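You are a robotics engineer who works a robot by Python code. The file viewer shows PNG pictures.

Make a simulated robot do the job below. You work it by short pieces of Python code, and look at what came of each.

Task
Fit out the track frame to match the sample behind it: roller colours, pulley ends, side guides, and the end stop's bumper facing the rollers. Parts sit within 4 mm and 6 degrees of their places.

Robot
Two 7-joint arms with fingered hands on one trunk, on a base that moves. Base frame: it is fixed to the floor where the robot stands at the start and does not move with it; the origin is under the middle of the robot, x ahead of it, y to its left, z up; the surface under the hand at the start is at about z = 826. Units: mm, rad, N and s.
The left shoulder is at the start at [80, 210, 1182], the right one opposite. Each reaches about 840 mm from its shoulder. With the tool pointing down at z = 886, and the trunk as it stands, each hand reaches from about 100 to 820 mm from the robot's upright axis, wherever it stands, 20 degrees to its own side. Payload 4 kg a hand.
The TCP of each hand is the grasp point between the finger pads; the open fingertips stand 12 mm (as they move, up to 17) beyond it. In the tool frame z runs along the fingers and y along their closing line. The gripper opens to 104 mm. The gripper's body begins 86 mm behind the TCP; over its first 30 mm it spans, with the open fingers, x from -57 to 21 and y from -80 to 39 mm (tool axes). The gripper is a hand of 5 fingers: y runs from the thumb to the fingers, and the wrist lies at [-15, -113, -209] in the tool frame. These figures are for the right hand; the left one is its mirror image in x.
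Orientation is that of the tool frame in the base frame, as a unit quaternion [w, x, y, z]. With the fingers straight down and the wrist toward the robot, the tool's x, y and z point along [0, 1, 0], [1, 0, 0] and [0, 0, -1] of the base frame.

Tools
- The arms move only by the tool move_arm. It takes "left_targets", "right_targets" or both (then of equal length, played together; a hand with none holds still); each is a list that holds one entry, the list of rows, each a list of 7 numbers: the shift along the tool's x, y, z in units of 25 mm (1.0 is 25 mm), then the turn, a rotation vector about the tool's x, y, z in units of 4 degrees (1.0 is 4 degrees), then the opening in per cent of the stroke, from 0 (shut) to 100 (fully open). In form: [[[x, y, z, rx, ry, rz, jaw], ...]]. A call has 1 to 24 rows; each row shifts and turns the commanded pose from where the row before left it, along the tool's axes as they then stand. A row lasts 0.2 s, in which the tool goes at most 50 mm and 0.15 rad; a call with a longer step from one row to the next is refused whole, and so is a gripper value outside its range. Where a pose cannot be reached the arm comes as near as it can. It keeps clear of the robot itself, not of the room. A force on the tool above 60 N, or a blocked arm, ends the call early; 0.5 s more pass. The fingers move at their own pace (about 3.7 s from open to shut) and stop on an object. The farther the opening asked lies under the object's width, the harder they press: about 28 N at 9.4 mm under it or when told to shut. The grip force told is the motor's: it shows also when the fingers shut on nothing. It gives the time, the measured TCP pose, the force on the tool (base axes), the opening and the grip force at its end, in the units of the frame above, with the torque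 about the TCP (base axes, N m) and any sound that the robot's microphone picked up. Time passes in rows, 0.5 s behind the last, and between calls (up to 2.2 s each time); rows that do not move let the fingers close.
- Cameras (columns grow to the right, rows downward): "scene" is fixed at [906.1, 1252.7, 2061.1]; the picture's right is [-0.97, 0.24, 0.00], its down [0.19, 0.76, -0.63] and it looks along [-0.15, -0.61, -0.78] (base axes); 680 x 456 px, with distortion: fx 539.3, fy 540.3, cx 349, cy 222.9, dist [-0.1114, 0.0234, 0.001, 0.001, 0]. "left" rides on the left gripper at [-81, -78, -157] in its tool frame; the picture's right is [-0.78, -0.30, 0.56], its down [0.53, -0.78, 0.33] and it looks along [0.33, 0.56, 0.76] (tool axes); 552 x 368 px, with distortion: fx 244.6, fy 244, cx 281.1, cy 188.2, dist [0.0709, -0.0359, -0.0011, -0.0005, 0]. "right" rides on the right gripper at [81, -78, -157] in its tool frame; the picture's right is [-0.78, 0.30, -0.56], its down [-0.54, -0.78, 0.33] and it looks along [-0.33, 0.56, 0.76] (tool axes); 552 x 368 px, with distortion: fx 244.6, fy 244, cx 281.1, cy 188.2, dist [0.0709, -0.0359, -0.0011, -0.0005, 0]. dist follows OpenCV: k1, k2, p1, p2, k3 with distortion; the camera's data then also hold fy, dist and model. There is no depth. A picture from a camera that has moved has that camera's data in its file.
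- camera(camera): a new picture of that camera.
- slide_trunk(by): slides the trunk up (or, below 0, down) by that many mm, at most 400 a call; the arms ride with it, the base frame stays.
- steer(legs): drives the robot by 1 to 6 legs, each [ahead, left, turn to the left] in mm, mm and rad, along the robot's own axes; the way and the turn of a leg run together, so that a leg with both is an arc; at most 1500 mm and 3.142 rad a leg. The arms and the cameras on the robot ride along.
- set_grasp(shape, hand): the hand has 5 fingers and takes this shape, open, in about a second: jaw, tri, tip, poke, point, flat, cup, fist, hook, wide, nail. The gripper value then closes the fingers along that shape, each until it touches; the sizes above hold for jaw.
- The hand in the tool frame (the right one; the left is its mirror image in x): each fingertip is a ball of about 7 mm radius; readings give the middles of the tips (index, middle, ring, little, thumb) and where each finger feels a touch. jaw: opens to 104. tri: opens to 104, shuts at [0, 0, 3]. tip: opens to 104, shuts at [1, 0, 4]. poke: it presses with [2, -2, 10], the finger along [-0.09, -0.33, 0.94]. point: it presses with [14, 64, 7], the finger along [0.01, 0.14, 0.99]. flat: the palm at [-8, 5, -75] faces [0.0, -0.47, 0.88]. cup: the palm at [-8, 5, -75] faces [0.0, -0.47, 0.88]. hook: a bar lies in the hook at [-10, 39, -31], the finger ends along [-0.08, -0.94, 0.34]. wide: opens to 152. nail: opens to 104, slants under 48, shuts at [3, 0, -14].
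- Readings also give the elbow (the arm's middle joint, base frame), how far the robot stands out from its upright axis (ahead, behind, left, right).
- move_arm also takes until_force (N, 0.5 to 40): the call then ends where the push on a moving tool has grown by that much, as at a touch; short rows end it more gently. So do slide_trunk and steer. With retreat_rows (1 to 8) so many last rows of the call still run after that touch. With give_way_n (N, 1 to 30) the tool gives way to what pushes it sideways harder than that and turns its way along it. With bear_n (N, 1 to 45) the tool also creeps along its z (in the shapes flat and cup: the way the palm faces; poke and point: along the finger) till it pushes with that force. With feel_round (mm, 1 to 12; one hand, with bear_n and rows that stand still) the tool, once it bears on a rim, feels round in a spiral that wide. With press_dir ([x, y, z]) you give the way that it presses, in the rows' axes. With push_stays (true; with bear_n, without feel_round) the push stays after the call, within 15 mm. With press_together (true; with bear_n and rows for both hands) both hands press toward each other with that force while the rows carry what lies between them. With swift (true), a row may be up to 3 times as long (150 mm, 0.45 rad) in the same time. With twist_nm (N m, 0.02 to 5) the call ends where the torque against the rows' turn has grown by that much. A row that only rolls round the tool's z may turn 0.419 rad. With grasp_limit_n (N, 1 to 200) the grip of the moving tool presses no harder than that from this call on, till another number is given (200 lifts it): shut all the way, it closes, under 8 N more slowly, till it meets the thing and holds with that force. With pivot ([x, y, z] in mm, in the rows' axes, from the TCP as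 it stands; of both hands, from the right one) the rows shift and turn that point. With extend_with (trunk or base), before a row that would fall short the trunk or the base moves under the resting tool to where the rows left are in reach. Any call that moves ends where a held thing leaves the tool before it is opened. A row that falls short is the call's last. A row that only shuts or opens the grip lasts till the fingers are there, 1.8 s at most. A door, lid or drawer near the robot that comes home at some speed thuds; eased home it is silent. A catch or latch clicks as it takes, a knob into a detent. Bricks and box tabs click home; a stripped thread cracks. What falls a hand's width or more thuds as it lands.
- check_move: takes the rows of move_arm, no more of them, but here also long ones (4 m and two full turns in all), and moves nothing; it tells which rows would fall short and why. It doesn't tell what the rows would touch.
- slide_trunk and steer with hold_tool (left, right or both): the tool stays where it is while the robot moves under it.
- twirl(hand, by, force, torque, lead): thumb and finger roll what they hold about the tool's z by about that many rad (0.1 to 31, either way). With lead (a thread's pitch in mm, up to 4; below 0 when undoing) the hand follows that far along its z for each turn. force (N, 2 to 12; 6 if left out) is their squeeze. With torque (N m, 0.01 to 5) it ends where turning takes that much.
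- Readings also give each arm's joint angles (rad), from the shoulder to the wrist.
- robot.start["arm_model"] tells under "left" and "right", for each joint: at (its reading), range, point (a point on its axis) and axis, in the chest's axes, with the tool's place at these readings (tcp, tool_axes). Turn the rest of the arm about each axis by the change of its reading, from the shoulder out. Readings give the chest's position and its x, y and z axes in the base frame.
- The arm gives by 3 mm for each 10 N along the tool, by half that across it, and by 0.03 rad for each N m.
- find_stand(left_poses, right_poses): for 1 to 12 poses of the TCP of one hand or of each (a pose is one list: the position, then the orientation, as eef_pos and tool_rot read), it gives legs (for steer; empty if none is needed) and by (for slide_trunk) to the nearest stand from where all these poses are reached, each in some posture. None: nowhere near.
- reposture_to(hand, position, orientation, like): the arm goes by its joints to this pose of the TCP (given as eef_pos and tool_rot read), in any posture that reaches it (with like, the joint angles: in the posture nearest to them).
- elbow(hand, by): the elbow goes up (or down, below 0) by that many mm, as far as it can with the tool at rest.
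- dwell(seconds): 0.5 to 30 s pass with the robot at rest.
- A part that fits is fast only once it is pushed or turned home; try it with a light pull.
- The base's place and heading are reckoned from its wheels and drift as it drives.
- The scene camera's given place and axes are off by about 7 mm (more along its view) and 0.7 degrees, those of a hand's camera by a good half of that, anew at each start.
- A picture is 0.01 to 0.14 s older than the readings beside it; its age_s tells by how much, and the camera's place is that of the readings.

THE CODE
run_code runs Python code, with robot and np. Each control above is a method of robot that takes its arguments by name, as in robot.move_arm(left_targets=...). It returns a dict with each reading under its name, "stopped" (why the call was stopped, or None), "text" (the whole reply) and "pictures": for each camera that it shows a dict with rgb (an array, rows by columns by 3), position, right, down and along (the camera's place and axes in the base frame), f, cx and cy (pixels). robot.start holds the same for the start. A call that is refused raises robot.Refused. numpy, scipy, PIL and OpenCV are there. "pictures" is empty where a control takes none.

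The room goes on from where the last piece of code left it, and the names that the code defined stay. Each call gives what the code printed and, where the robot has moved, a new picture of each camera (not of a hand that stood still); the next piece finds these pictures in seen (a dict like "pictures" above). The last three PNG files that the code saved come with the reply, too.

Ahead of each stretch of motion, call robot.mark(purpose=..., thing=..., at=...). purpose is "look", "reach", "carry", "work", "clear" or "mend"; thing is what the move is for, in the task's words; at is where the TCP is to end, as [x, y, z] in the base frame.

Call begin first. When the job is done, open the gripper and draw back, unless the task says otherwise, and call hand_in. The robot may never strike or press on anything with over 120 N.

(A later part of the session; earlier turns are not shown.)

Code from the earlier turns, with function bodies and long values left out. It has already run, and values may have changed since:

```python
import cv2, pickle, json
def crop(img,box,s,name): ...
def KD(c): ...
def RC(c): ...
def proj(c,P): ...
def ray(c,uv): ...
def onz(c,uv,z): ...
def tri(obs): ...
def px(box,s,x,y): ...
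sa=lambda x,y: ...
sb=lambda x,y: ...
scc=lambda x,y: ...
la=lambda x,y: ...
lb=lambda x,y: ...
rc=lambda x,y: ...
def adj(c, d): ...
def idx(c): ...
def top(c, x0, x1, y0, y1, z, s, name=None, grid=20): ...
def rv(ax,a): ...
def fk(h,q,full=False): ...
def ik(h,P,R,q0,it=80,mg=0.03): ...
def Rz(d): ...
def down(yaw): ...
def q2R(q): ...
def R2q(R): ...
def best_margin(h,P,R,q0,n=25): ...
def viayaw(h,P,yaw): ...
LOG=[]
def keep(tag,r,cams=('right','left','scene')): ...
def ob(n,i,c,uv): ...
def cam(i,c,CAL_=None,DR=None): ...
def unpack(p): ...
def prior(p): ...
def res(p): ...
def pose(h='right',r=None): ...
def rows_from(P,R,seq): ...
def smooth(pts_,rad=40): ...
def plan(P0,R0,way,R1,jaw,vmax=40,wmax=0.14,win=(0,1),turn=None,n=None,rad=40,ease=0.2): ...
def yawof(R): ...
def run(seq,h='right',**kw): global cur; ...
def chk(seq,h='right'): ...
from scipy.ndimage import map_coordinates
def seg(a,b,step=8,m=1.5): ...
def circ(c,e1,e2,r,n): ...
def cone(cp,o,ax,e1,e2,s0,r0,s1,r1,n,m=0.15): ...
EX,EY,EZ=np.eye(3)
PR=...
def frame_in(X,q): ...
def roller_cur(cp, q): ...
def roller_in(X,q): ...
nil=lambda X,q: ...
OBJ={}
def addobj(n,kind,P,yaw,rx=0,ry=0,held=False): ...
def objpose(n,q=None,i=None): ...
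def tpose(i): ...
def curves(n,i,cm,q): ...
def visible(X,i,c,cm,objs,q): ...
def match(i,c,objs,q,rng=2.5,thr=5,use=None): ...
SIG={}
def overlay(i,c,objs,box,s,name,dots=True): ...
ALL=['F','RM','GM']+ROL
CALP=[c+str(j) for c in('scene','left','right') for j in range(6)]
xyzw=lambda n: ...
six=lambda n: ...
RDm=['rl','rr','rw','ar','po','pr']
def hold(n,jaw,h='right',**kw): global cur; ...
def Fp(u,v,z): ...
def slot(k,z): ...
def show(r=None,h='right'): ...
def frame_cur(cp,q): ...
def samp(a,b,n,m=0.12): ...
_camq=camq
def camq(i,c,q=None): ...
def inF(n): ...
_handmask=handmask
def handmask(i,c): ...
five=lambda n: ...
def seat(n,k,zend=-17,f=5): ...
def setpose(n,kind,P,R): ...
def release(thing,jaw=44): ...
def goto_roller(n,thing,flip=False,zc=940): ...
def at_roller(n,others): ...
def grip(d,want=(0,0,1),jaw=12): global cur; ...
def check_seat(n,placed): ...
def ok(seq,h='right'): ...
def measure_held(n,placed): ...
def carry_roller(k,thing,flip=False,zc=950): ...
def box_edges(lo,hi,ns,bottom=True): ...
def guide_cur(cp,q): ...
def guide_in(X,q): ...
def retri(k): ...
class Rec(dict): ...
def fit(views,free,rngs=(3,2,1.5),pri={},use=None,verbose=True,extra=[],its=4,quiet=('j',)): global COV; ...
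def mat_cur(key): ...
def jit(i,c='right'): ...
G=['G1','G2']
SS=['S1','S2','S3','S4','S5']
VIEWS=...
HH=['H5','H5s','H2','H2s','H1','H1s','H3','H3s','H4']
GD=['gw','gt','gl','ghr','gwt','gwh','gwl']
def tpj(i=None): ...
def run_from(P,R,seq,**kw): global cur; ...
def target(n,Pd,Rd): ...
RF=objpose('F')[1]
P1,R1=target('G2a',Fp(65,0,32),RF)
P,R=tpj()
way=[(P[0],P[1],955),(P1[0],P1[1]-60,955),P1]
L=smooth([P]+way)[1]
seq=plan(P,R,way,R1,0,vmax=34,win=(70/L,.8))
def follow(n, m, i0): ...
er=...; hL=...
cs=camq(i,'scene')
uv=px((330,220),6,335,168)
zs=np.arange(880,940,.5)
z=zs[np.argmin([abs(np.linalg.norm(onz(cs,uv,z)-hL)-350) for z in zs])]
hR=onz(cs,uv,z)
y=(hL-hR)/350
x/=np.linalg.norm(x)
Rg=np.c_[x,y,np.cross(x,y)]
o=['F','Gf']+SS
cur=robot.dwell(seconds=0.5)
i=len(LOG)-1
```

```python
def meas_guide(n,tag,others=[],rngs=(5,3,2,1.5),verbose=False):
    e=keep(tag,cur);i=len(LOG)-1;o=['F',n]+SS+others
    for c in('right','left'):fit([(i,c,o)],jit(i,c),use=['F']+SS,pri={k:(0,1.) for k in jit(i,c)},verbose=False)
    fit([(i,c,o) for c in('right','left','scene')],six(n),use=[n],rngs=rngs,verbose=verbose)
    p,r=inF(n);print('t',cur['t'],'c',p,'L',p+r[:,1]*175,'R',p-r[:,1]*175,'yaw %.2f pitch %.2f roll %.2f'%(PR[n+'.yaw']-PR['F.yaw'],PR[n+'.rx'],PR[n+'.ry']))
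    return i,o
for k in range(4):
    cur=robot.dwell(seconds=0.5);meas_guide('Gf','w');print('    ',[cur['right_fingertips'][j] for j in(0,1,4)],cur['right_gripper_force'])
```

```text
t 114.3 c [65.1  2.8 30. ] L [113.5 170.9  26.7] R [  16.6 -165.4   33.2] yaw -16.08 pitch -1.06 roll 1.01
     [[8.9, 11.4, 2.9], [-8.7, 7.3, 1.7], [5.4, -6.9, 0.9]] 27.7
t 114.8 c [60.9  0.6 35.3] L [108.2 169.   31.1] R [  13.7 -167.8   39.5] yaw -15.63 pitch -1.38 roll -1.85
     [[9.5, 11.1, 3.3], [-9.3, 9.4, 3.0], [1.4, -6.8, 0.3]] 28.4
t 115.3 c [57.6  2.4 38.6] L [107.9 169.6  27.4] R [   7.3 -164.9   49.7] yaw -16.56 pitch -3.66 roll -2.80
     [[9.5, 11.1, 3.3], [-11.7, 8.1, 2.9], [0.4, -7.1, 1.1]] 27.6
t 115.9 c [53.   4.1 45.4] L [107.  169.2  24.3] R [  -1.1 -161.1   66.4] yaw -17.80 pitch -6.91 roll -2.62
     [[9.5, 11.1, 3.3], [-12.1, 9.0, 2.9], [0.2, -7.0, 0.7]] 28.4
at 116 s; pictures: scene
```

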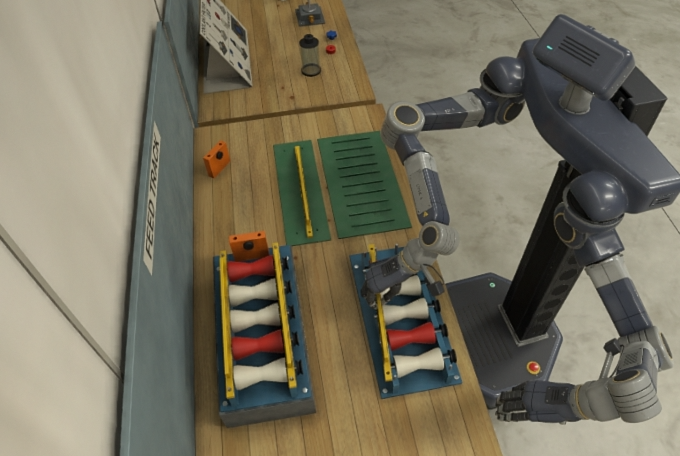

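```python
def yellow(img):
    h=cv2.cvtColor(img,cv2.COLOR_RGB2HSV);return ((h[...,0]>19)&(h[...,0]<30)&(h[...,1]>185)&(h[...,2]>60)).astype(np.float32)
def init_guide(n,i,p0,r0):
    P,R=tpose(i);Xs=np.array([(0,y,z) for y in np.linspace(-145,145,30) for z in(6,18,30)]+[(0,y,4) for y in(-185,-165,165,185)],float)
    ms={c:cv2.GaussianBlur(yellow(LOG[i]['pics'][c]['rgb']),(0,0),s) for c,s in(('right',6),('left',3),('scene',1.5))};cs={c:camq(i,c) for c in ms};best=(-1,)
    for a in np.arange(-25,25,.4):
        for b in np.arange(-4,4.1,.5):
            D=Rz(a)@rv(r0[:,0],np.radians(b));p=P+D@(p0-P);X=Xs@(D@r0).T+p;s=0
            for c in ms:
                uv=proj(cs[c],X);s+=map_coordinates(ms[c],[uv[:,1],uv[:,0]],order=1).sum()
            if s>best[0]:best=(s,p,D@r0)
    setpose(n,'guide',best[1],best[2])
GPOLY=[px((0,0),3,*p) for p in[(795,640),(805,585),(858,535),(880,500),(1010,440),(1060,425),(1130,432),(1660,740),(1660,1104),(1235,1104),(1190,1050),(1120,925),(1085,840),(1000,862),(915,872),(860,850),(838,820),(790,778),(772,715),(795,688),(885,712),(880,700),(850,690)]]
def hand_hulls(i,c,m):
    P,R=tpose(i);cm=camq(i,c);w=LOG[i]['r']['right_grip_width']/2+17
    for B in([(x,y,z) for x in(-21,19) for y in(-w,w) for z in(12,-20)]+[(x,y,-50) for x in(-50,22) for y in(-55,50)],
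             [(x,y,-50) for x in(-55,24) for y in(-55,50)]+[(x,y,z) for x in(-55,25) for y,z in((-100,-120),(-40,-170))],
             [(x,y,z) for x in(-55,25) for y,z in((-100,-120),(-40,-170))]+[(x,y,z) for x in(-60,30) for y in(-160,-70) for z in(-170,-255)]):
        X=np.array(B)@R.T+P;qq=(X-cm['position'])@RC(cm).T
        if (qq[:,2]>30).all():
            uv=proj(cm,X) if c=='scene' else qq[:,:2]/qq[:,2:]*cm['f']*1.02+[cm['cx'],cm['cy']]
            cv2.fillConvexPoly(m,cv2.convexHull(np.clip(uv,-3000,3000).astype(np.int32)),1)
def handmask(i,c):
    if c=='right' and 'poly' in LOG[i]:
        m=np.zeros((368,552),np.uint8);cv2.fillPoly(m,[np.round(LOG[i]['poly']).astype(np.int32)],1);return cv2.dilate(m,np.ones((3,3),np.uint8))
    m=_handmask(i,c)
    if c!='right':hand_hulls(i,c,m)
    return m
def fit_guide(n,i,others=[],p0=None,verbose=False,rngs=(5,3,2,1.5)):
    o=['F',n]+SS+others;LOG[i]['poly']=GPOLY
    if p0 is not None:init_guide(n,i,*p0)
    for c in('right','left'):fit([(i,c,o)],jit(i,c),use=['F']+SS,pri={k:(0,1.) for k in jit(i,c)},verbose=False)
    fit([(i,c,o) for c in('right','left','scene')],six(n),use=[n],rngs=rngs,verbose=verbose)
    p,r=inF(n);print('t',LOG[i]['r']['t'],'c',p,'L',p+r[:,1]*175,'R',p-r[:,1]*175,'yaw %.2f pitch %.2f roll %.2f'%(PR[n+'.yaw']-PR['F.yaw'],PR[n+'.rx'],PR[n+'.ry']))
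    return o
for i in range(22,len(LOG)):o=fit_guide('Gf',i,p0=(Fp(65,1,30),RF),verbose=i==len(LOG)-1)
overlay(i,'right',o,(0,0,420,368),3,'a.png');overlay(i,'left',o,(260,0,460,170),5,'b.png')
```

```text
t 113.3 c [64.8  3.  29.9] L [119.2 169.3  26.9] R [  10.4 -163.2   32.9] yaw -18.15 pitch -0.99 roll 1.06
t 113.8 c [65.2  3.  29.6] L [117.8 169.9  27.1] R [  12.7 -163.9   32.2] yaw -17.49 pitch -0.83 roll 1.01
t 114.3 c [65.3  2.8 29.5] L [113.5 171.   26.7] R [  17.2 -165.5   32.2] yaw -15.98 pitch -0.91 roll 1.15
t 114.8 c [64.5  2.5 29.3] L [ 88.1 175.9  34.3] R [  40.9 -170.8   24.4] yaw -7.64 pitch 1.62 roll 4.57
t 115.3 c [64.2  1.7 29.7] L [ 83.  175.6  34.7] R [  45.3 -172.2   24.6] yaw -6.03 pitch 1.66 roll 5.24
r27/Gf:139,0.10 l27/Gf:109,0.26 s27/Gf:171,0.33
Gf.x 681.99(0.11), Gf.y 635.46(0.10), Gf.z 905.87(0.19), Gf.yaw -9.61(0.05), Gf.rx 1.39(0.07), Gf.ry 4.91(0.18)
t 115.9 c [64.1  0.8 29.5] L [ 82.3 174.8  33.7] R [  45.9 -173.2   25.3] yaw -5.85 pitch 1.39 roll 4.91
at 116 s; pictures: a.png, b.png
```

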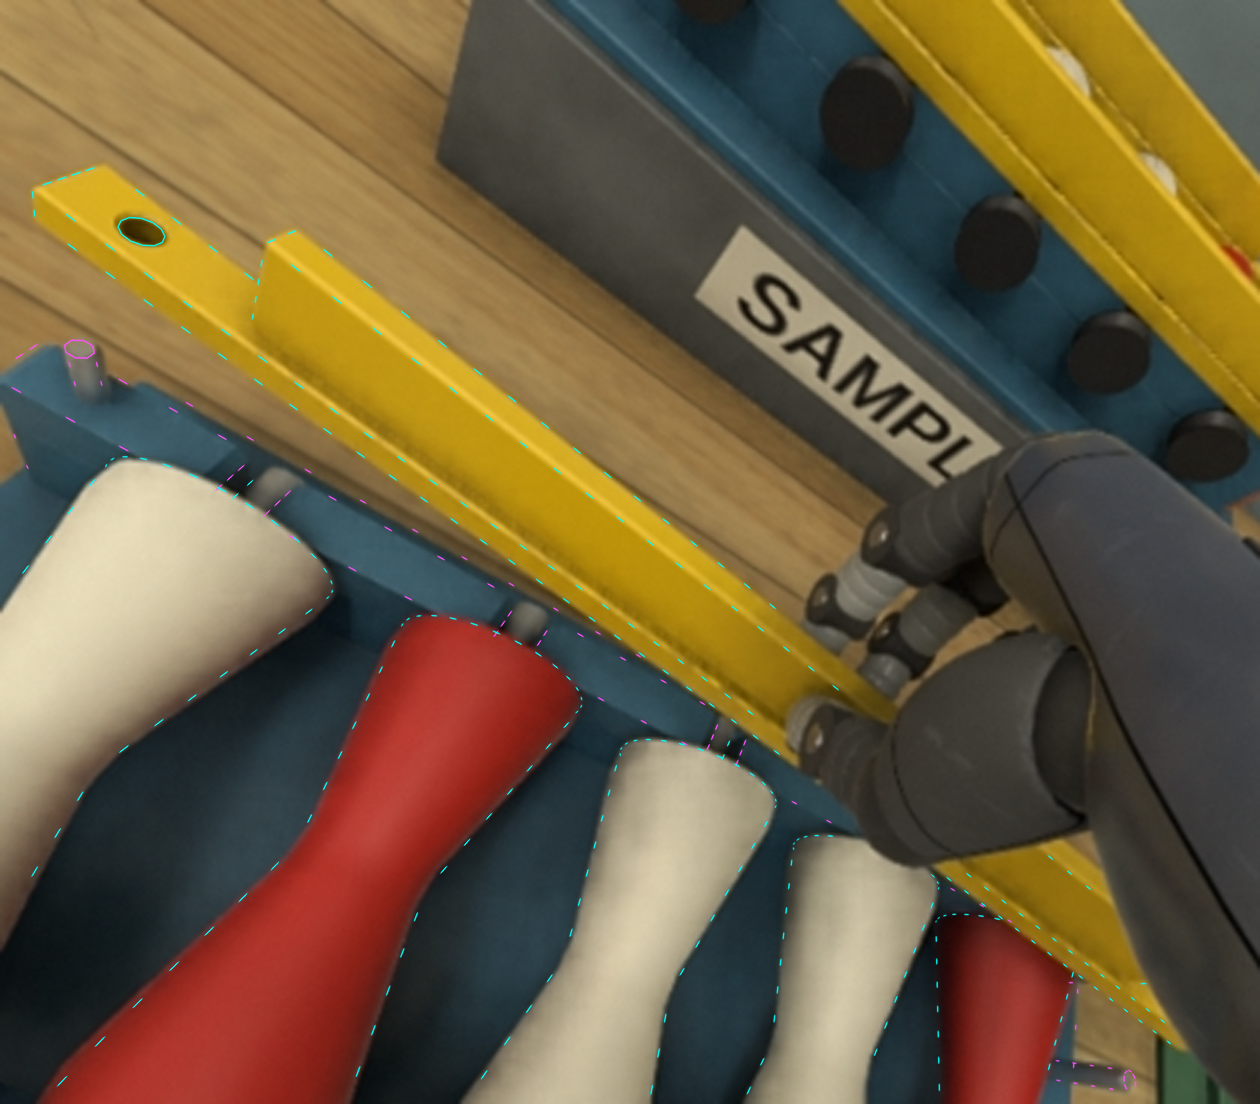

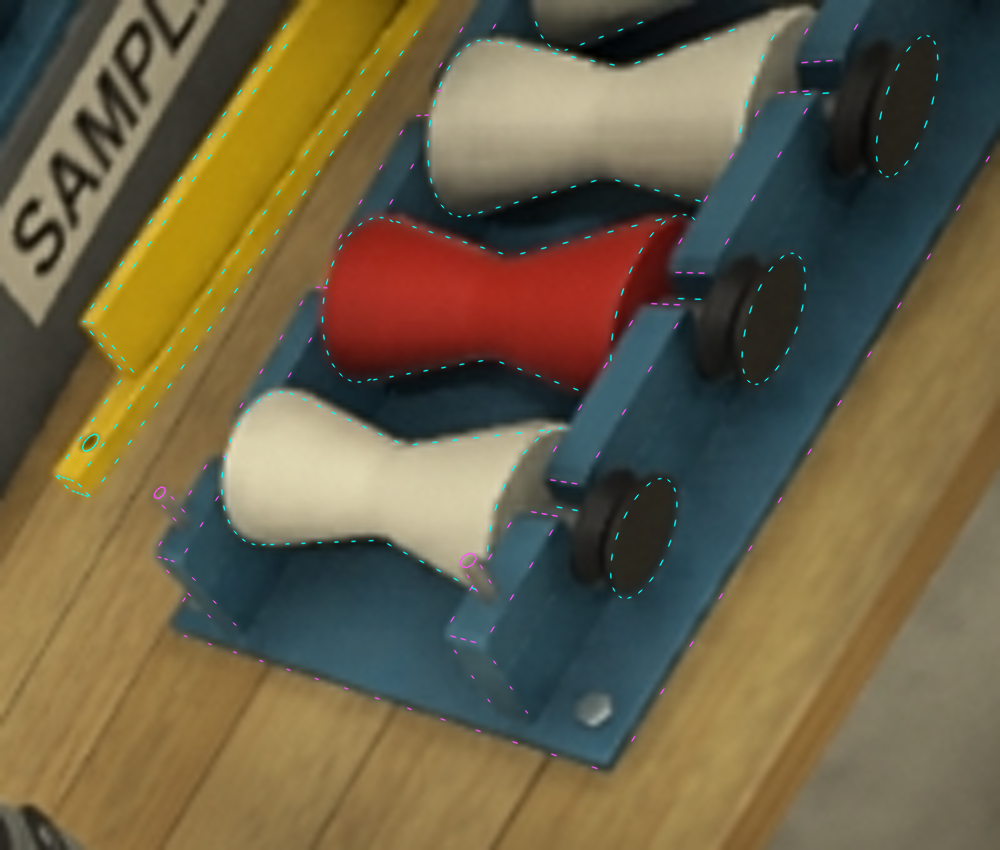

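```python
def look_guide(n,others=[],reinit=False,verbose=False):
    keep('g',cur);i=len(LOG)-1
    o=fit_guide(n,i,others,p0=objpose(n) if reinit else None,verbose=verbose);print('    tips',[cur['right_fingertips'][j] for j in(0,1,4)],cur['right_gripper_force']);return i,o
for k in range(2):
    cur=robot.dwell(seconds=1.0);look_guide('Gf',reinit=True)
```

```text
t 116.9 c [63.6  1.  29.7] L [ 54.4 175.6  36.4] R [  72.9 -173.7   23.1] yaw 3.20 pitch 2.17 roll 4.24
    tips [[9.4, 9.2, 3.5], [-7.9, 10.3, 3.5], [-1.0, -6.9, 0.4]] 28.0
t 117.9 c [64.  -3.8 30.1] L [ 12.  163.3  32.3] R [ 116.  -170.9   27.9] yaw 17.33 pitch 0.72 roll 4.34
    tips [[7.5, 8.4, 2.2], [-5.8, 11.2, 2.3], [-5.1, -6.4, 0.3]] 28.0
at 118 s; pictures: scene
```

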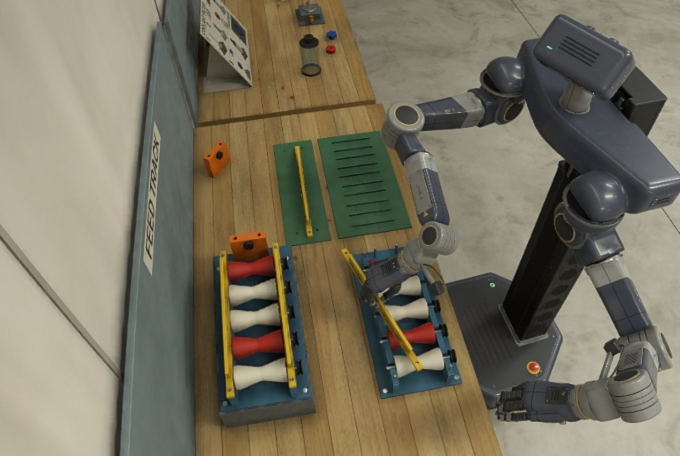

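```python
hold(2,0,grasp_limit_n=10);look_guide('Gf',reinit=True)
for k in range(3):
    cur=robot.dwell(seconds=0.7);i,o=look_guide('Gf',reinit=True)
```

```text
t 118.8 stop None P [682.4 632.7 933.2] yaw -3.48 z [0.072, -0.006, -0.997] F [0.16, 0.29, -1.16] M [-0.02, 0.0, 0.01] w 10.6 gf 10.7
   q [-0.26, 1.65, -1.83, 1.23, 1.0, -1.39, 1.7] elb [546.6, 333.5, 1203.5] touch [[8.8, 4.8, 1.1], [-8.1, 4.2, 2.5], None, None, [-1.5, -3.8, 2.6]] {}
t 118.8 c [65.3 -2.7 29. ] L [ 74.  172.   23.1] R [  56.5 -177.4   35. ] yaw -2.84 pitch -1.94 roll -0.85
    tips [[8.0, 10.3, 3.3], [-8.2, 9.0, 1.8], [-0.4, -9.1, 1.6]] 10.7
t 119.5 c [65.5 -2.3 28.5] L [ 76.3 172.3  25.4] R [  54.8 -176.9   31.6] yaw -3.48 pitch -1.02 roll -1.86
    tips [[8.0, 10.3, 3.3], [-7.7, 8.9, 2.6], [-0.4, -8.8, 2.6]] 9.9
t 120.2 c [65.3 -2.4 28.6] L [ 87.8 171.   20.7] R [  42.9 -175.7   36.5] yaw -7.29 pitch -2.59 roll -1.69
    tips [[8.0, 10.7, 3.0], [-7.7, 8.9, 2.6], [-0.4, -8.8, 2.6]] 10.4
t 120.9 c [65.2 -2.3 28.7] L [ 89.7 170.7  19.5] R [  40.7 -175.3   37.9] yaw -7.97 pitch -3.02 roll -1.76
    tips [[8.0, 10.7, 3.0], [-7.7, 8.9, 2.6], [1.1, -8.7, 1.6]] 10.9
at 121 s; pictures: scene
```

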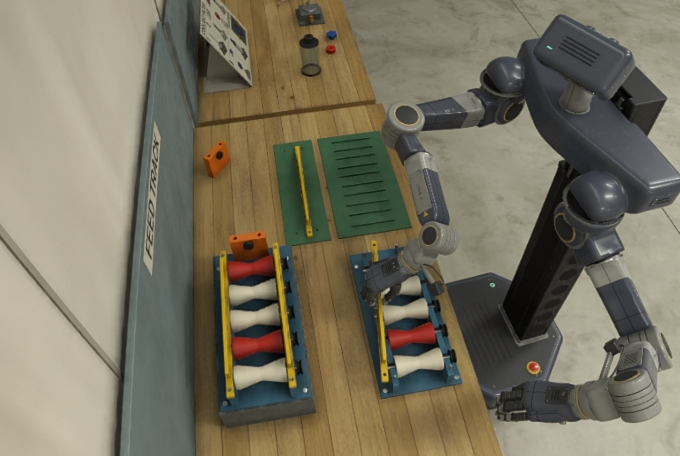

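```python
for k in range(4):
    cur=robot.dwell(seconds=0.8);i,o=look_guide('Gf',reinit=True)
```

```text
t 121.7 c [65.3 -2.1 28.5] L [ 88.7 171.1  20.9] R [  41.9 -175.4   36.2] yaw -7.65 pitch -2.52 roll -0.72
    tips [[8.0, 10.7, 3.0], [-8.4, 8.6, 3.7], [1.1, -8.7, 1.6]] 9.6
t 122.5 c [65.3 -1.9 28.6] L [ 88.6 171.4  21.7] R [  42.  -175.2   35.4] yaw -7.64 pitch -2.26 roll -0.66
    tips [[8.0, 10.7, 3.0], [-8.4, 8.6, 3.7], [1.1, -8.7, 1.6]] 9.5
t 123.3 c [65.3 -2.1 28.5] L [ 88.6 171.2  21.5] R [  42.  -175.4   35.5] yaw -7.64 pitch -2.29 roll -0.69
    tips [[8.0, 10.7, 3.0], [-8.4, 8.6, 3.7], [1.1, -8.7, 1.6]] 10.0
t 124.1 c [65.3 -2.  28.5] L [ 88.6 171.3  21.5] R [  42.  -175.3   35.5] yaw -7.63 pitch -2.28 roll -0.71
    tips [[8.0, 10.7, 3.0], [-8.4, 8.6, 3.7], [1.1, -8.7, 1.6]] 10.4
at 124 s; pictures: scene
```

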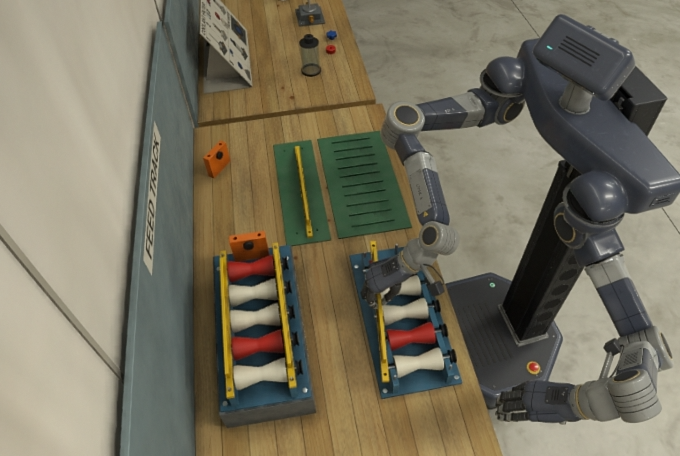

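```python
def guide_to(n,u,zL,zR,du=(0,0),dv=0,rows=6,roll=0,**kw):
    L=Fp(u+du[0],175+dv,zL);Rr=Fp(u+du[1],-175+dv,zR);y=(L-Rr)/np.linalg.norm(L-Rr);x=np.cross(y,EZ);x/=np.linalg.norm(x)
    P1,R1=target(n,L-y*175,np.c_[x,y,np.cross(x,y)]@rv(EY,np.radians(roll)));P,R=tpj()
    run_from(P,R,plan(P,R,[P1],R1,0,n=rows,ease=.35),**kw)
robot.mark(purpose='carry',thing='side guide',at=Fp(65,0,25).tolist())
guide_to('Gf',65,23,29,rows=7)
i,o=look_guide('Gf',reinit=True) if not follow('Gf','Gf',len(LOG)-1) else None
```

```text
t 125.8 stop None P [683.9 635.  931.6] yaw 3.69 z [0.059, 0.027, -0.998] F [0.6, 0.4, -1.5] M [0.01, 0.02, 0.04] w 8.2 gf 9.7
   q [-0.19, 1.64, -1.82, 1.29, 0.98, -1.28, 1.61] elb [550.7, 312.8, 1201.8] touch [[8.7, 7.1, 3.3], [-8.0, 4.2, 2.6], None, None, [0.3, -3.2, 1.5]] {}
t 125.8 c [66.1 -0.7 25.4] L [ 70.5 174.3  22.6] R [  61.6 -175.6   28.3] yaw -1.48 pitch -0.92 roll 0.52
    tips [[8.4, 11.8, 3.5], [-8.4, 8.6, 3.7], [0.4, -8.4, 2.4]] 9.7
at 126 s; pictures: scene, right
```

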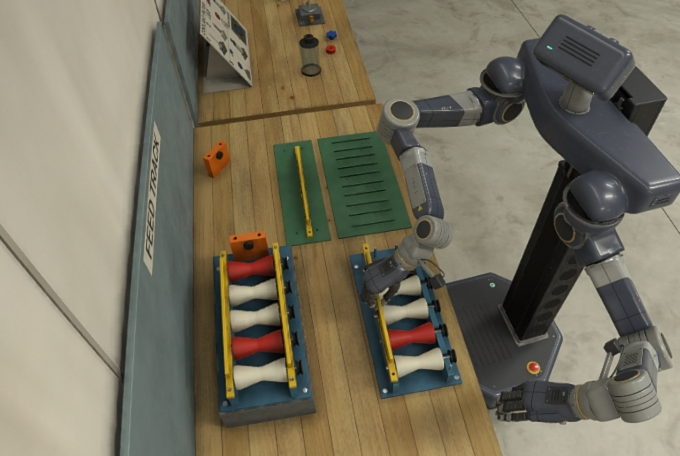

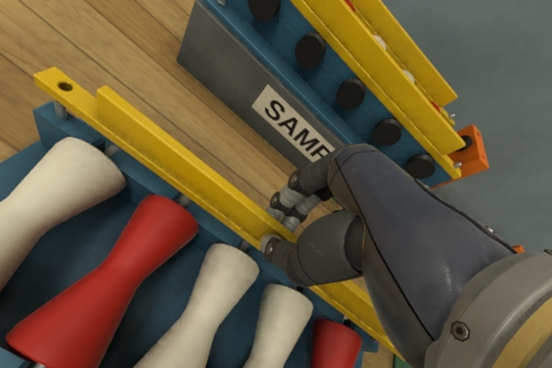

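```python
cur=robot.dwell(seconds=0.8);i,o=look_guide('Gf',reinit=True)
# add rotation jitter per view
def camq(i,c,q=None):
    q=q or PR;o=_camq(i,c,q)
    if c!='scene':
        o['position']=o['position']+[q.get('j%d%s%d'%(i,c,k),0) for k in range(3)]
        w=np.radians([q.get('j%d%s%d'%(i,c,k),0) for k in range(3,6)])
        if w.any():
            D=rv(w/np.linalg.norm(w),np.linalg.norm(w))
            for a in('right','down','along'):o[a]=D@o[a]
    return o
def jit(i,c='right'):
    ks=['j%d%s%d'%(i,c,k) for k in range(6)]
    for j,k in enumerate(ks):PR.setdefault(k,0.);SIG[k]=(0,.7 if j<3 else .06)
    return ks
fit_guide('G22',22,p0=(Fp(65,1,30),RF))
V2=[(22,'right',['F','G22']+SS),(22,'left',['F','G22']+SS),(22,'scene',['F','G22']+SS),(19,'left',['F']+SS),(19,'scene',['F']+SS)]+[(i,c,o) for c in('right','left','scene')]
FD=['wt','sw','si','wend','pinr','pinh','pw','pR','pL','ph','spv','spu','spr','sph','pt','pinv']
VV=VIEWS+V2
free=CALP+['d0x','d0y','d0a','mt']+sum([xyzw(n) for n in ALL+G+SS],[])+FD+RDm+GD+['rma','rmb','gma','gmb']+sum([five(n) for n in HH],[])+sum([jit(v[0],v[1]) for v in VV if v[1]!='scene'],[])+six('Gf')+six('G22')
fit(VV,free,rngs=(1.5,1.5),verbose=False)
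print({k:round(PR[k],2) for k in CALP+xyzw('F')+FD+RDm+GD+jit(i)})
for n in SS:print(n,inF(n)[0],round(PR[n+'.yaw']-PR['F.yaw'],2))
p,r=inF('Gf');print(p+r[:,1]*175,p-r[:,1]*175)
overlay(i,'right',o,(10,50,170,190),7,'a.png');overlay(i,'left',o,(270,50,370,150),10,'b.png')
```

```text
t 126.6 c [65.7 -0.2 25.3] L [ 70.2 174.7  22.9] R [  61.2 -175.1   27.7] yaw -1.48 pitch -0.79 roll 0.62
    tips [[8.4, 11.8, 3.5], [-8.4, 8.6, 3.7], [0.4, -8.4, 2.4]] 10.2
t 113.3 c [64.8  3.5 29.7] L [119.6 169.6  26.9] R [   9.9 -162.7   32.5] yaw -18.27 pitch -0.92 roll 1.01
{'scene0': 4.58, 'scene1': 6.3, 'scene2': -3.44, 'scene3': -0.03, 'scene4': -0.47, 'scene5': 0.36, 'left0': 1.5, 'left1': -0.48, 'left2': -0.1, 'left3': -0.45, 'left4': -0.0, 'left5': 0.0, 'right0': 1.18, 'right1': -0.88, 'right2': 0.36, 'right3': -0.47, 'right4': 0.0, 'right5': -0.07, 'F.x': 617.77, 'F.y': 638.88, 'F.z': 875.96, 'F.yaw': -3.76, 'wt': 14.05, 'sw': 14.49, 'si': 10.87, 'wend': 189.93, 'pinr': 2.15, 'pinh': 18.59, 'pw': 99.94, 'pR': -224.67, 'pL': 194.96, 'ph': 52.54, 'spv': -205.54, 'spu': 29.89, 'spr': 3.31, 'sph': 43.26, 'pt': 5.64, 'pinv': 174.81, 'rl': 56.04, 'rr': 26.39, 'rw': 14.92, 'ar': 4.85, 'po': 90.37, 'pr': 16.72, 'gw': 7.47, 'gt': 8.29, 'gl': 190.0, 'ghr': 3.4, 'gwt': 3.89, 'gwh': 34.33, 'gwl': 149.49, 'j39right0': 0.57, 'j39right1': 1.15, 'j39right2': 0.4, 'j39right3': 0.01, 'j39right4': -0.03, 'j39right5': 0.05}
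S1 [   0. -140.  -15.] 0.26
S2 [ -0.7 -70.  -15. ] 0.3
S3 [ -0.8  -0.5 -14.9] -0.01
S4 [  0.7  69.3 -15. ] 0.16
S5 [ -0.1 139.5 -14.6] 0.05
[ 70.3 174.4  23. ] [  61.4 -175.4   28. ]
at 127 s; pictures: scene, a.png, b.png
```

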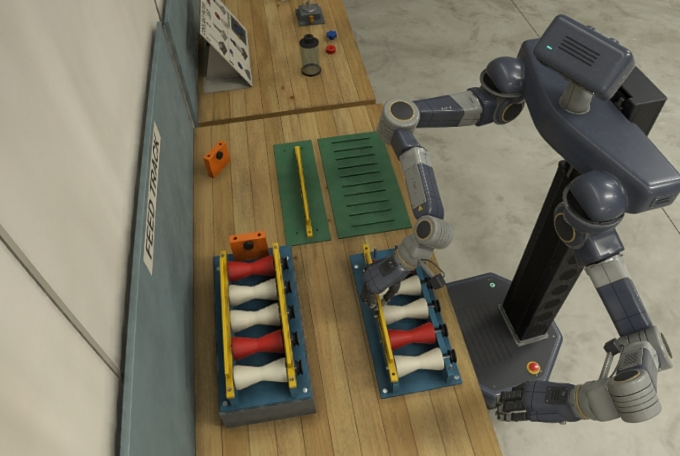

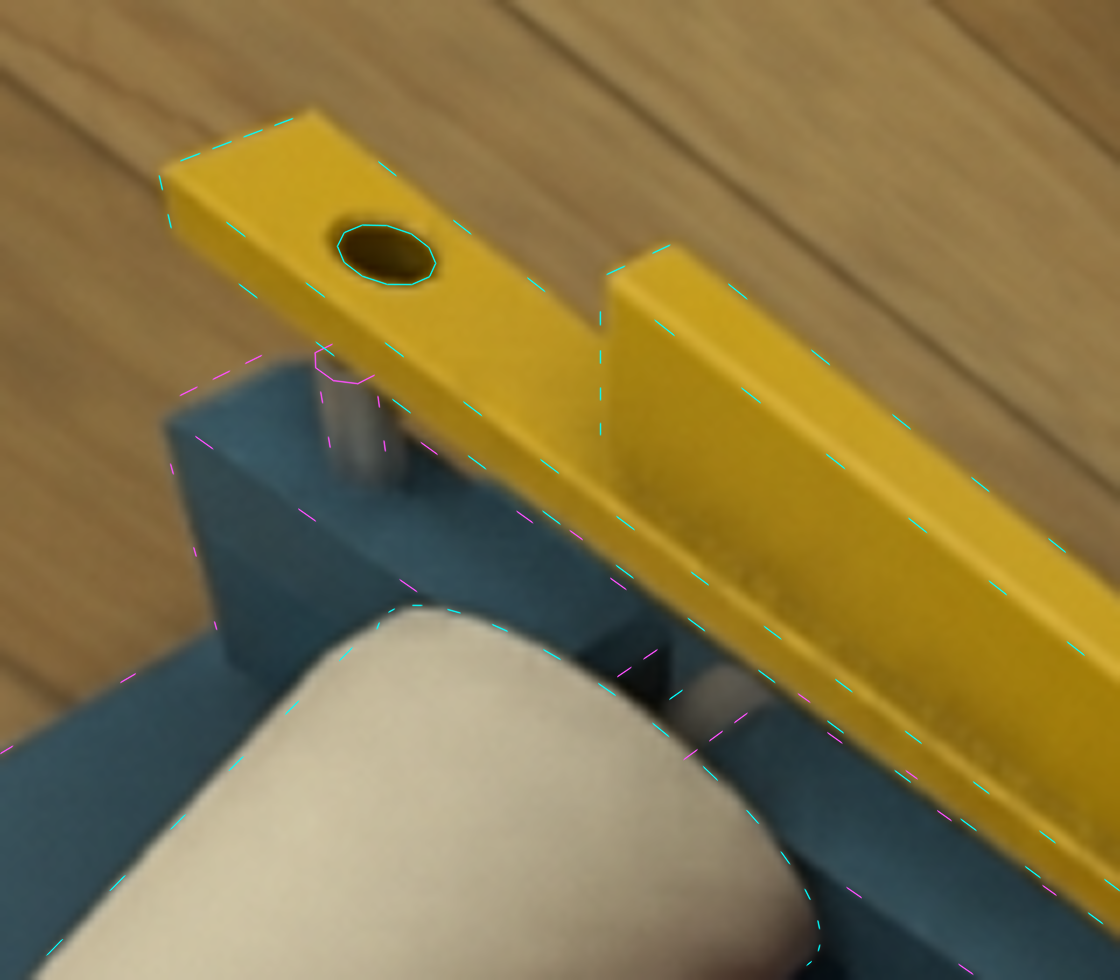

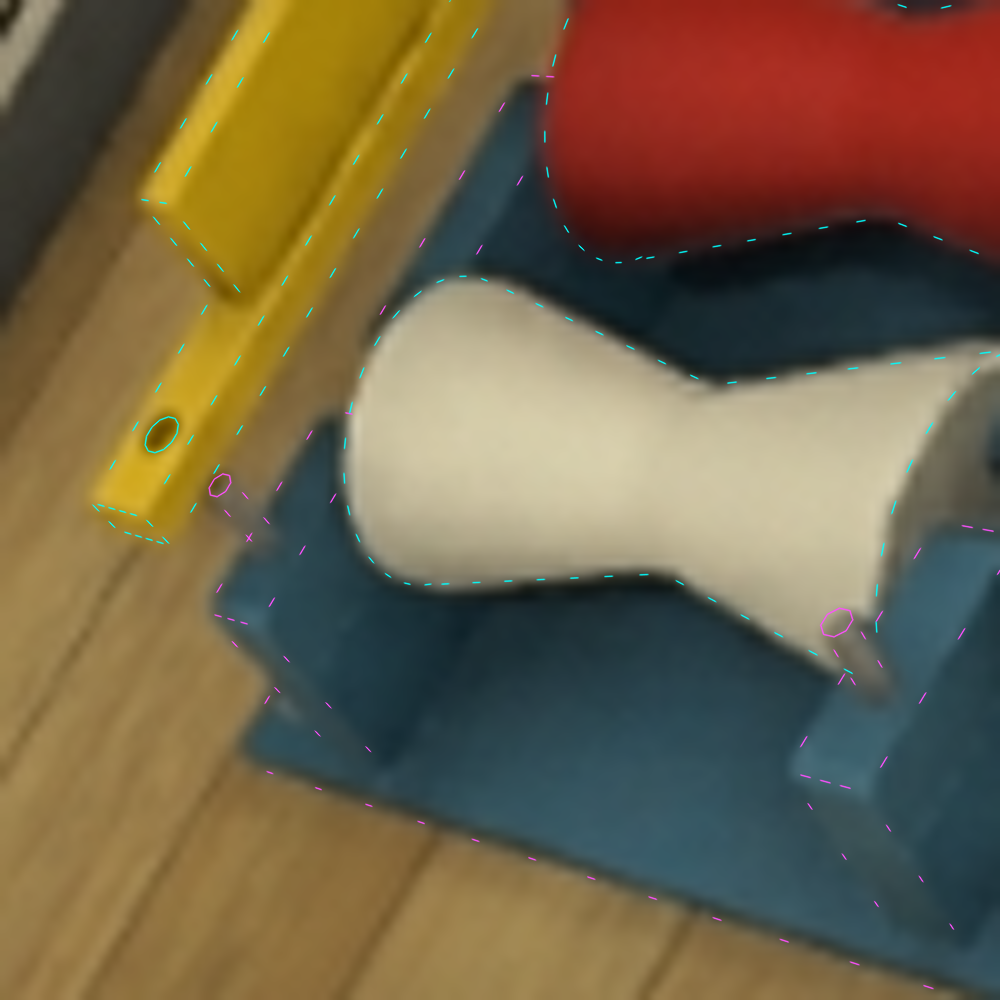

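```python
PR['pinv']=175.
def step_guide(n,*a,others=[],**kw):
    i0=len(LOG)-1;guide_to(n,*a,**kw);keep('g',cur);follow(n,n,i0);i=len(LOG)-1
    o=fit_guide(n,i,others,p0=objpose(n));print('    tips',[cur['right_fingertips'][j] for j in(0,1,4)],cur['right_gripper_force']);return i,o
i,o=step_guide('Gf',65,21,27,dv=-.4,rows=4)
overlay(i,'right',o,(0,50,160,190),7,'a.png')
```

```text
t 127.7 stop None P [681.3 635.5 928.1] yaw 5.39 z [0.064, 0.029, -0.998] F [-0.4, 0.2, -1.1] M [0.0, -0.02, 0.02] w 8.2 gf 9.9
   q [-0.19, 1.63, -1.82, 1.31, 0.96, -1.27, 1.6] elb [551.2, 307.3, 1200.3] touch [[9.2, 7.3, 3.4], [-7.7, 4.2, 2.6], None, None, [-0.5, -3.4, 1.6]] {}
t 127.7 c [64.1 -0.2 23.5] L [ 63.7 174.8  20.5] R [  64.6 -175.1   26.5] yaw 0.13 pitch -0.98 roll 0.39
    tips [[8.4, 11.8, 3.5], [-8.4, 8.6, 3.7], [0.4, -8.4, 2.4]] 9.9
at 128 s; pictures: scene, a.png
```

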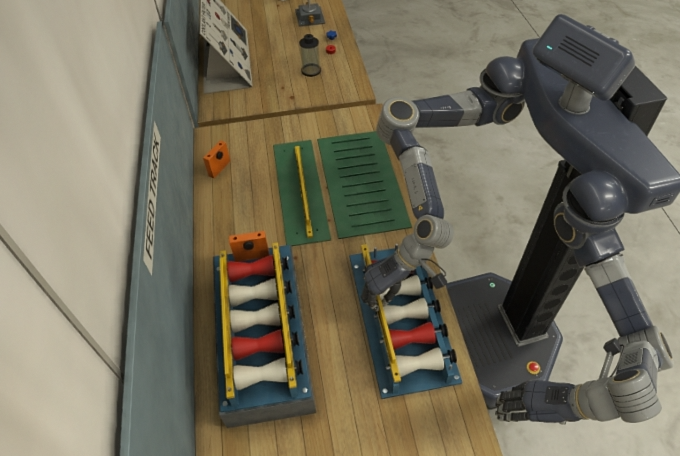

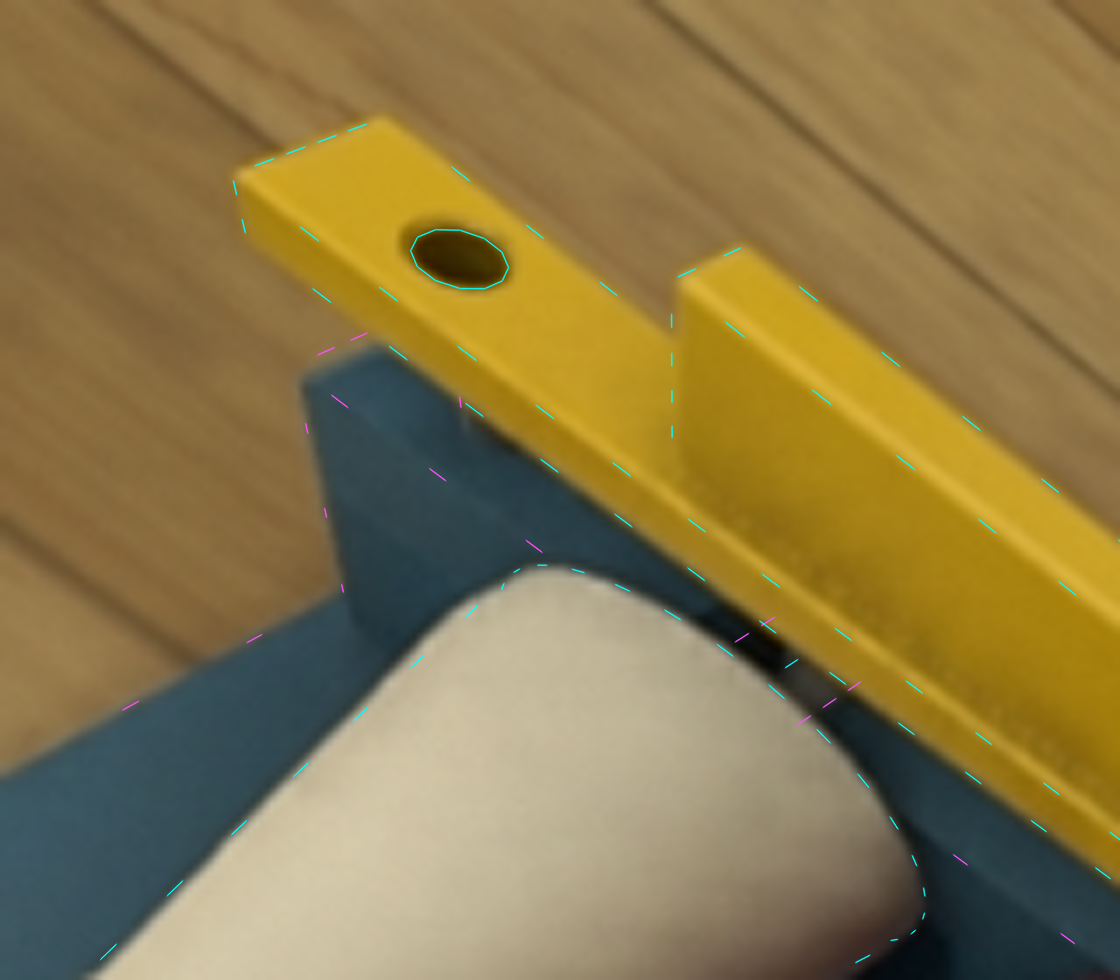

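```python
def gpose(n,u,zL,zR,du=(0,0),dv=0,roll=0):
    L=Fp(u+du[0],175+dv,zL);Rr=Fp(u+du[1],-175+dv,zR);y=(L-Rr)/np.linalg.norm(L-Rr);x=np.cross(y,EZ);x/=np.linalg.norm(x)
    return target(n,L-y*175,np.c_[x,y,np.cross(x,y)]@rv(EY,np.radians(roll)))+(0,)
def guide_path(n,seq,others=[],**kw):
    i0=len(LOG)-1;run_from(*tpj(),seq,**kw);keep('g',cur);follow(n,n,i0);i=len(LOG)-1
    o=fit_guide(n,i,others,p0=objpose(n));print('    tips',[cur['right_fingertips'][j] for j in(0,1,4)],cur['right_gripper_force']);return i,o
seq=[gpose('Gf',65,z,z+6,dv=-.3) for z in(20.5,19.5,18,16.5,15,14.5)]
i,o=guide_path('Gf',seq)
overlay(i,'right',o,(0,50,160,190),7,'a.png');overlay(i,'left',o,(270,50,370,150),10,'b.png')
```

```text
t 129.2 stop None P [681.9 636.7 922.4] yaw 5.48 z [0.068, 0.024, -0.997] F [-0.3, 0.4, -2.1] M [-0.01, -0.03, 0.0] w 8.1 gf 10.0
   q [-0.2, 1.63, -1.85, 1.3, 0.96, -1.25, 1.62] elb [550.0, 314.9, 1202.0] touch [[9.2, 7.7, 3.2], [-8.3, 4.0, 3.0], None, None, [-0.7, -2.6, 2.4]] {}
t 129.2 c [65.1  0.4 17.5] L [ 65.3 175.4  15.2] R [  64.9 -174.6   19.9] yaw -0.08 pitch -0.77 roll -0.09
    tips [[8.4, 11.8, 3.5], [-8.4, 8.6, 3.7], [0.4, -8.4, 2.4]] 10.0
at 129 s; pictures: scene, right, a.png, b.png
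```

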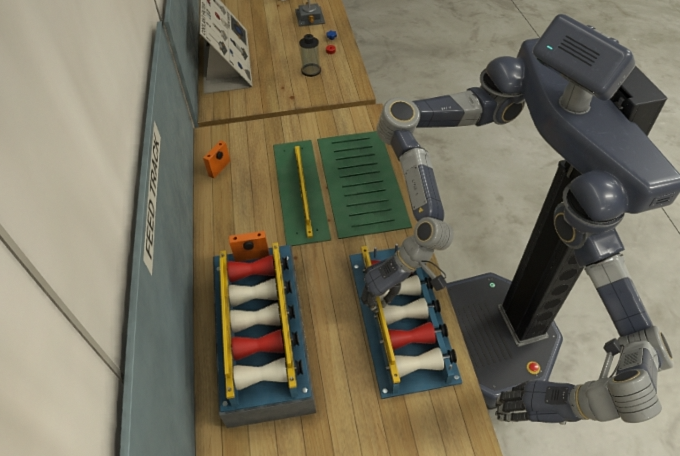

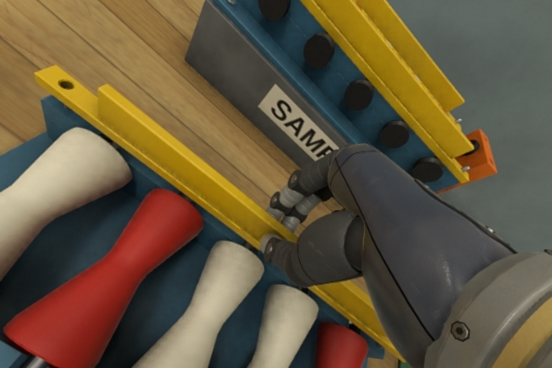

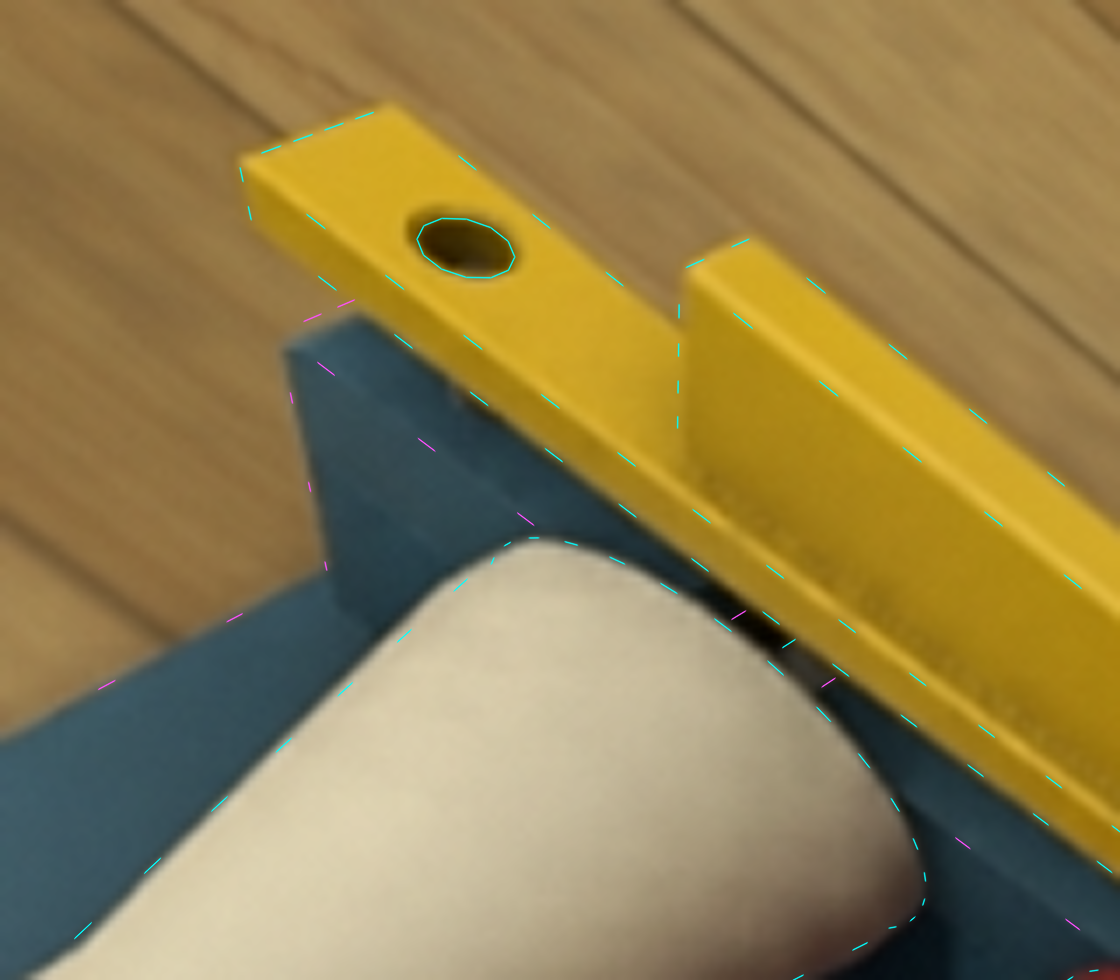

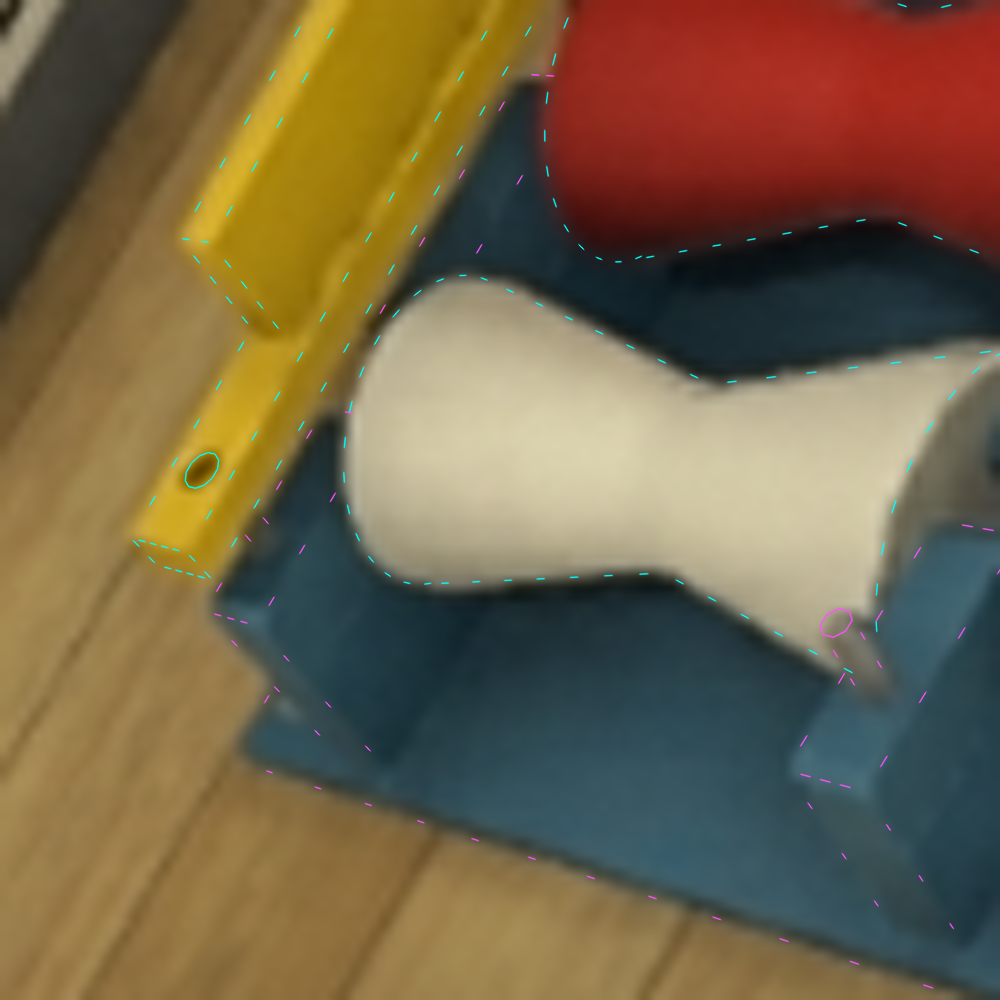

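```python
seq=[gpose('Gf',65,a,b,dv=0) for a,b in((14.8,18.5),(14,16.5),(13,14.5),(11.5,12),(10,10))]
i,o=guide_path('Gf',seq,until_force=4)
overlay(i,'right',o,(0,50,160,190),7,'a.png');overlay(i,'scene',o,(345,235,405,295),14,'b.png')
```

```text
t 130.6 stop None P [680.4 633.8 916.2] yaw 5.37 z [0.073, 0.039, -0.997] F [-0.2, 0.5, -0.6] M [0.01, 0.02, -0.02] w 6.5 gf 10.2
   q [-0.18, 1.62, -1.85, 1.32, 0.94, -1.24, 1.64] elb [551.0, 307.2, 1196.4] touch [[10.0, 7.0, 4.1], [-7.9, 4.2, 2.6], None, None, [0.3, -3.6, 2.5]] {}
t 130.6 c [65.1 -0.5 10.4] L [ 65.4 174.5  11.4] R [  64.8 -175.5    9.5] yaw -0.09 pitch 0.31 roll 0.51
    tips [[9.4, 12.0, 3.5], [-8.4, 8.6, 3.7], [0.4, -8.4, 2.4]] 10.2
at 131 s; pictures: scene, right, a.png, b.png
```

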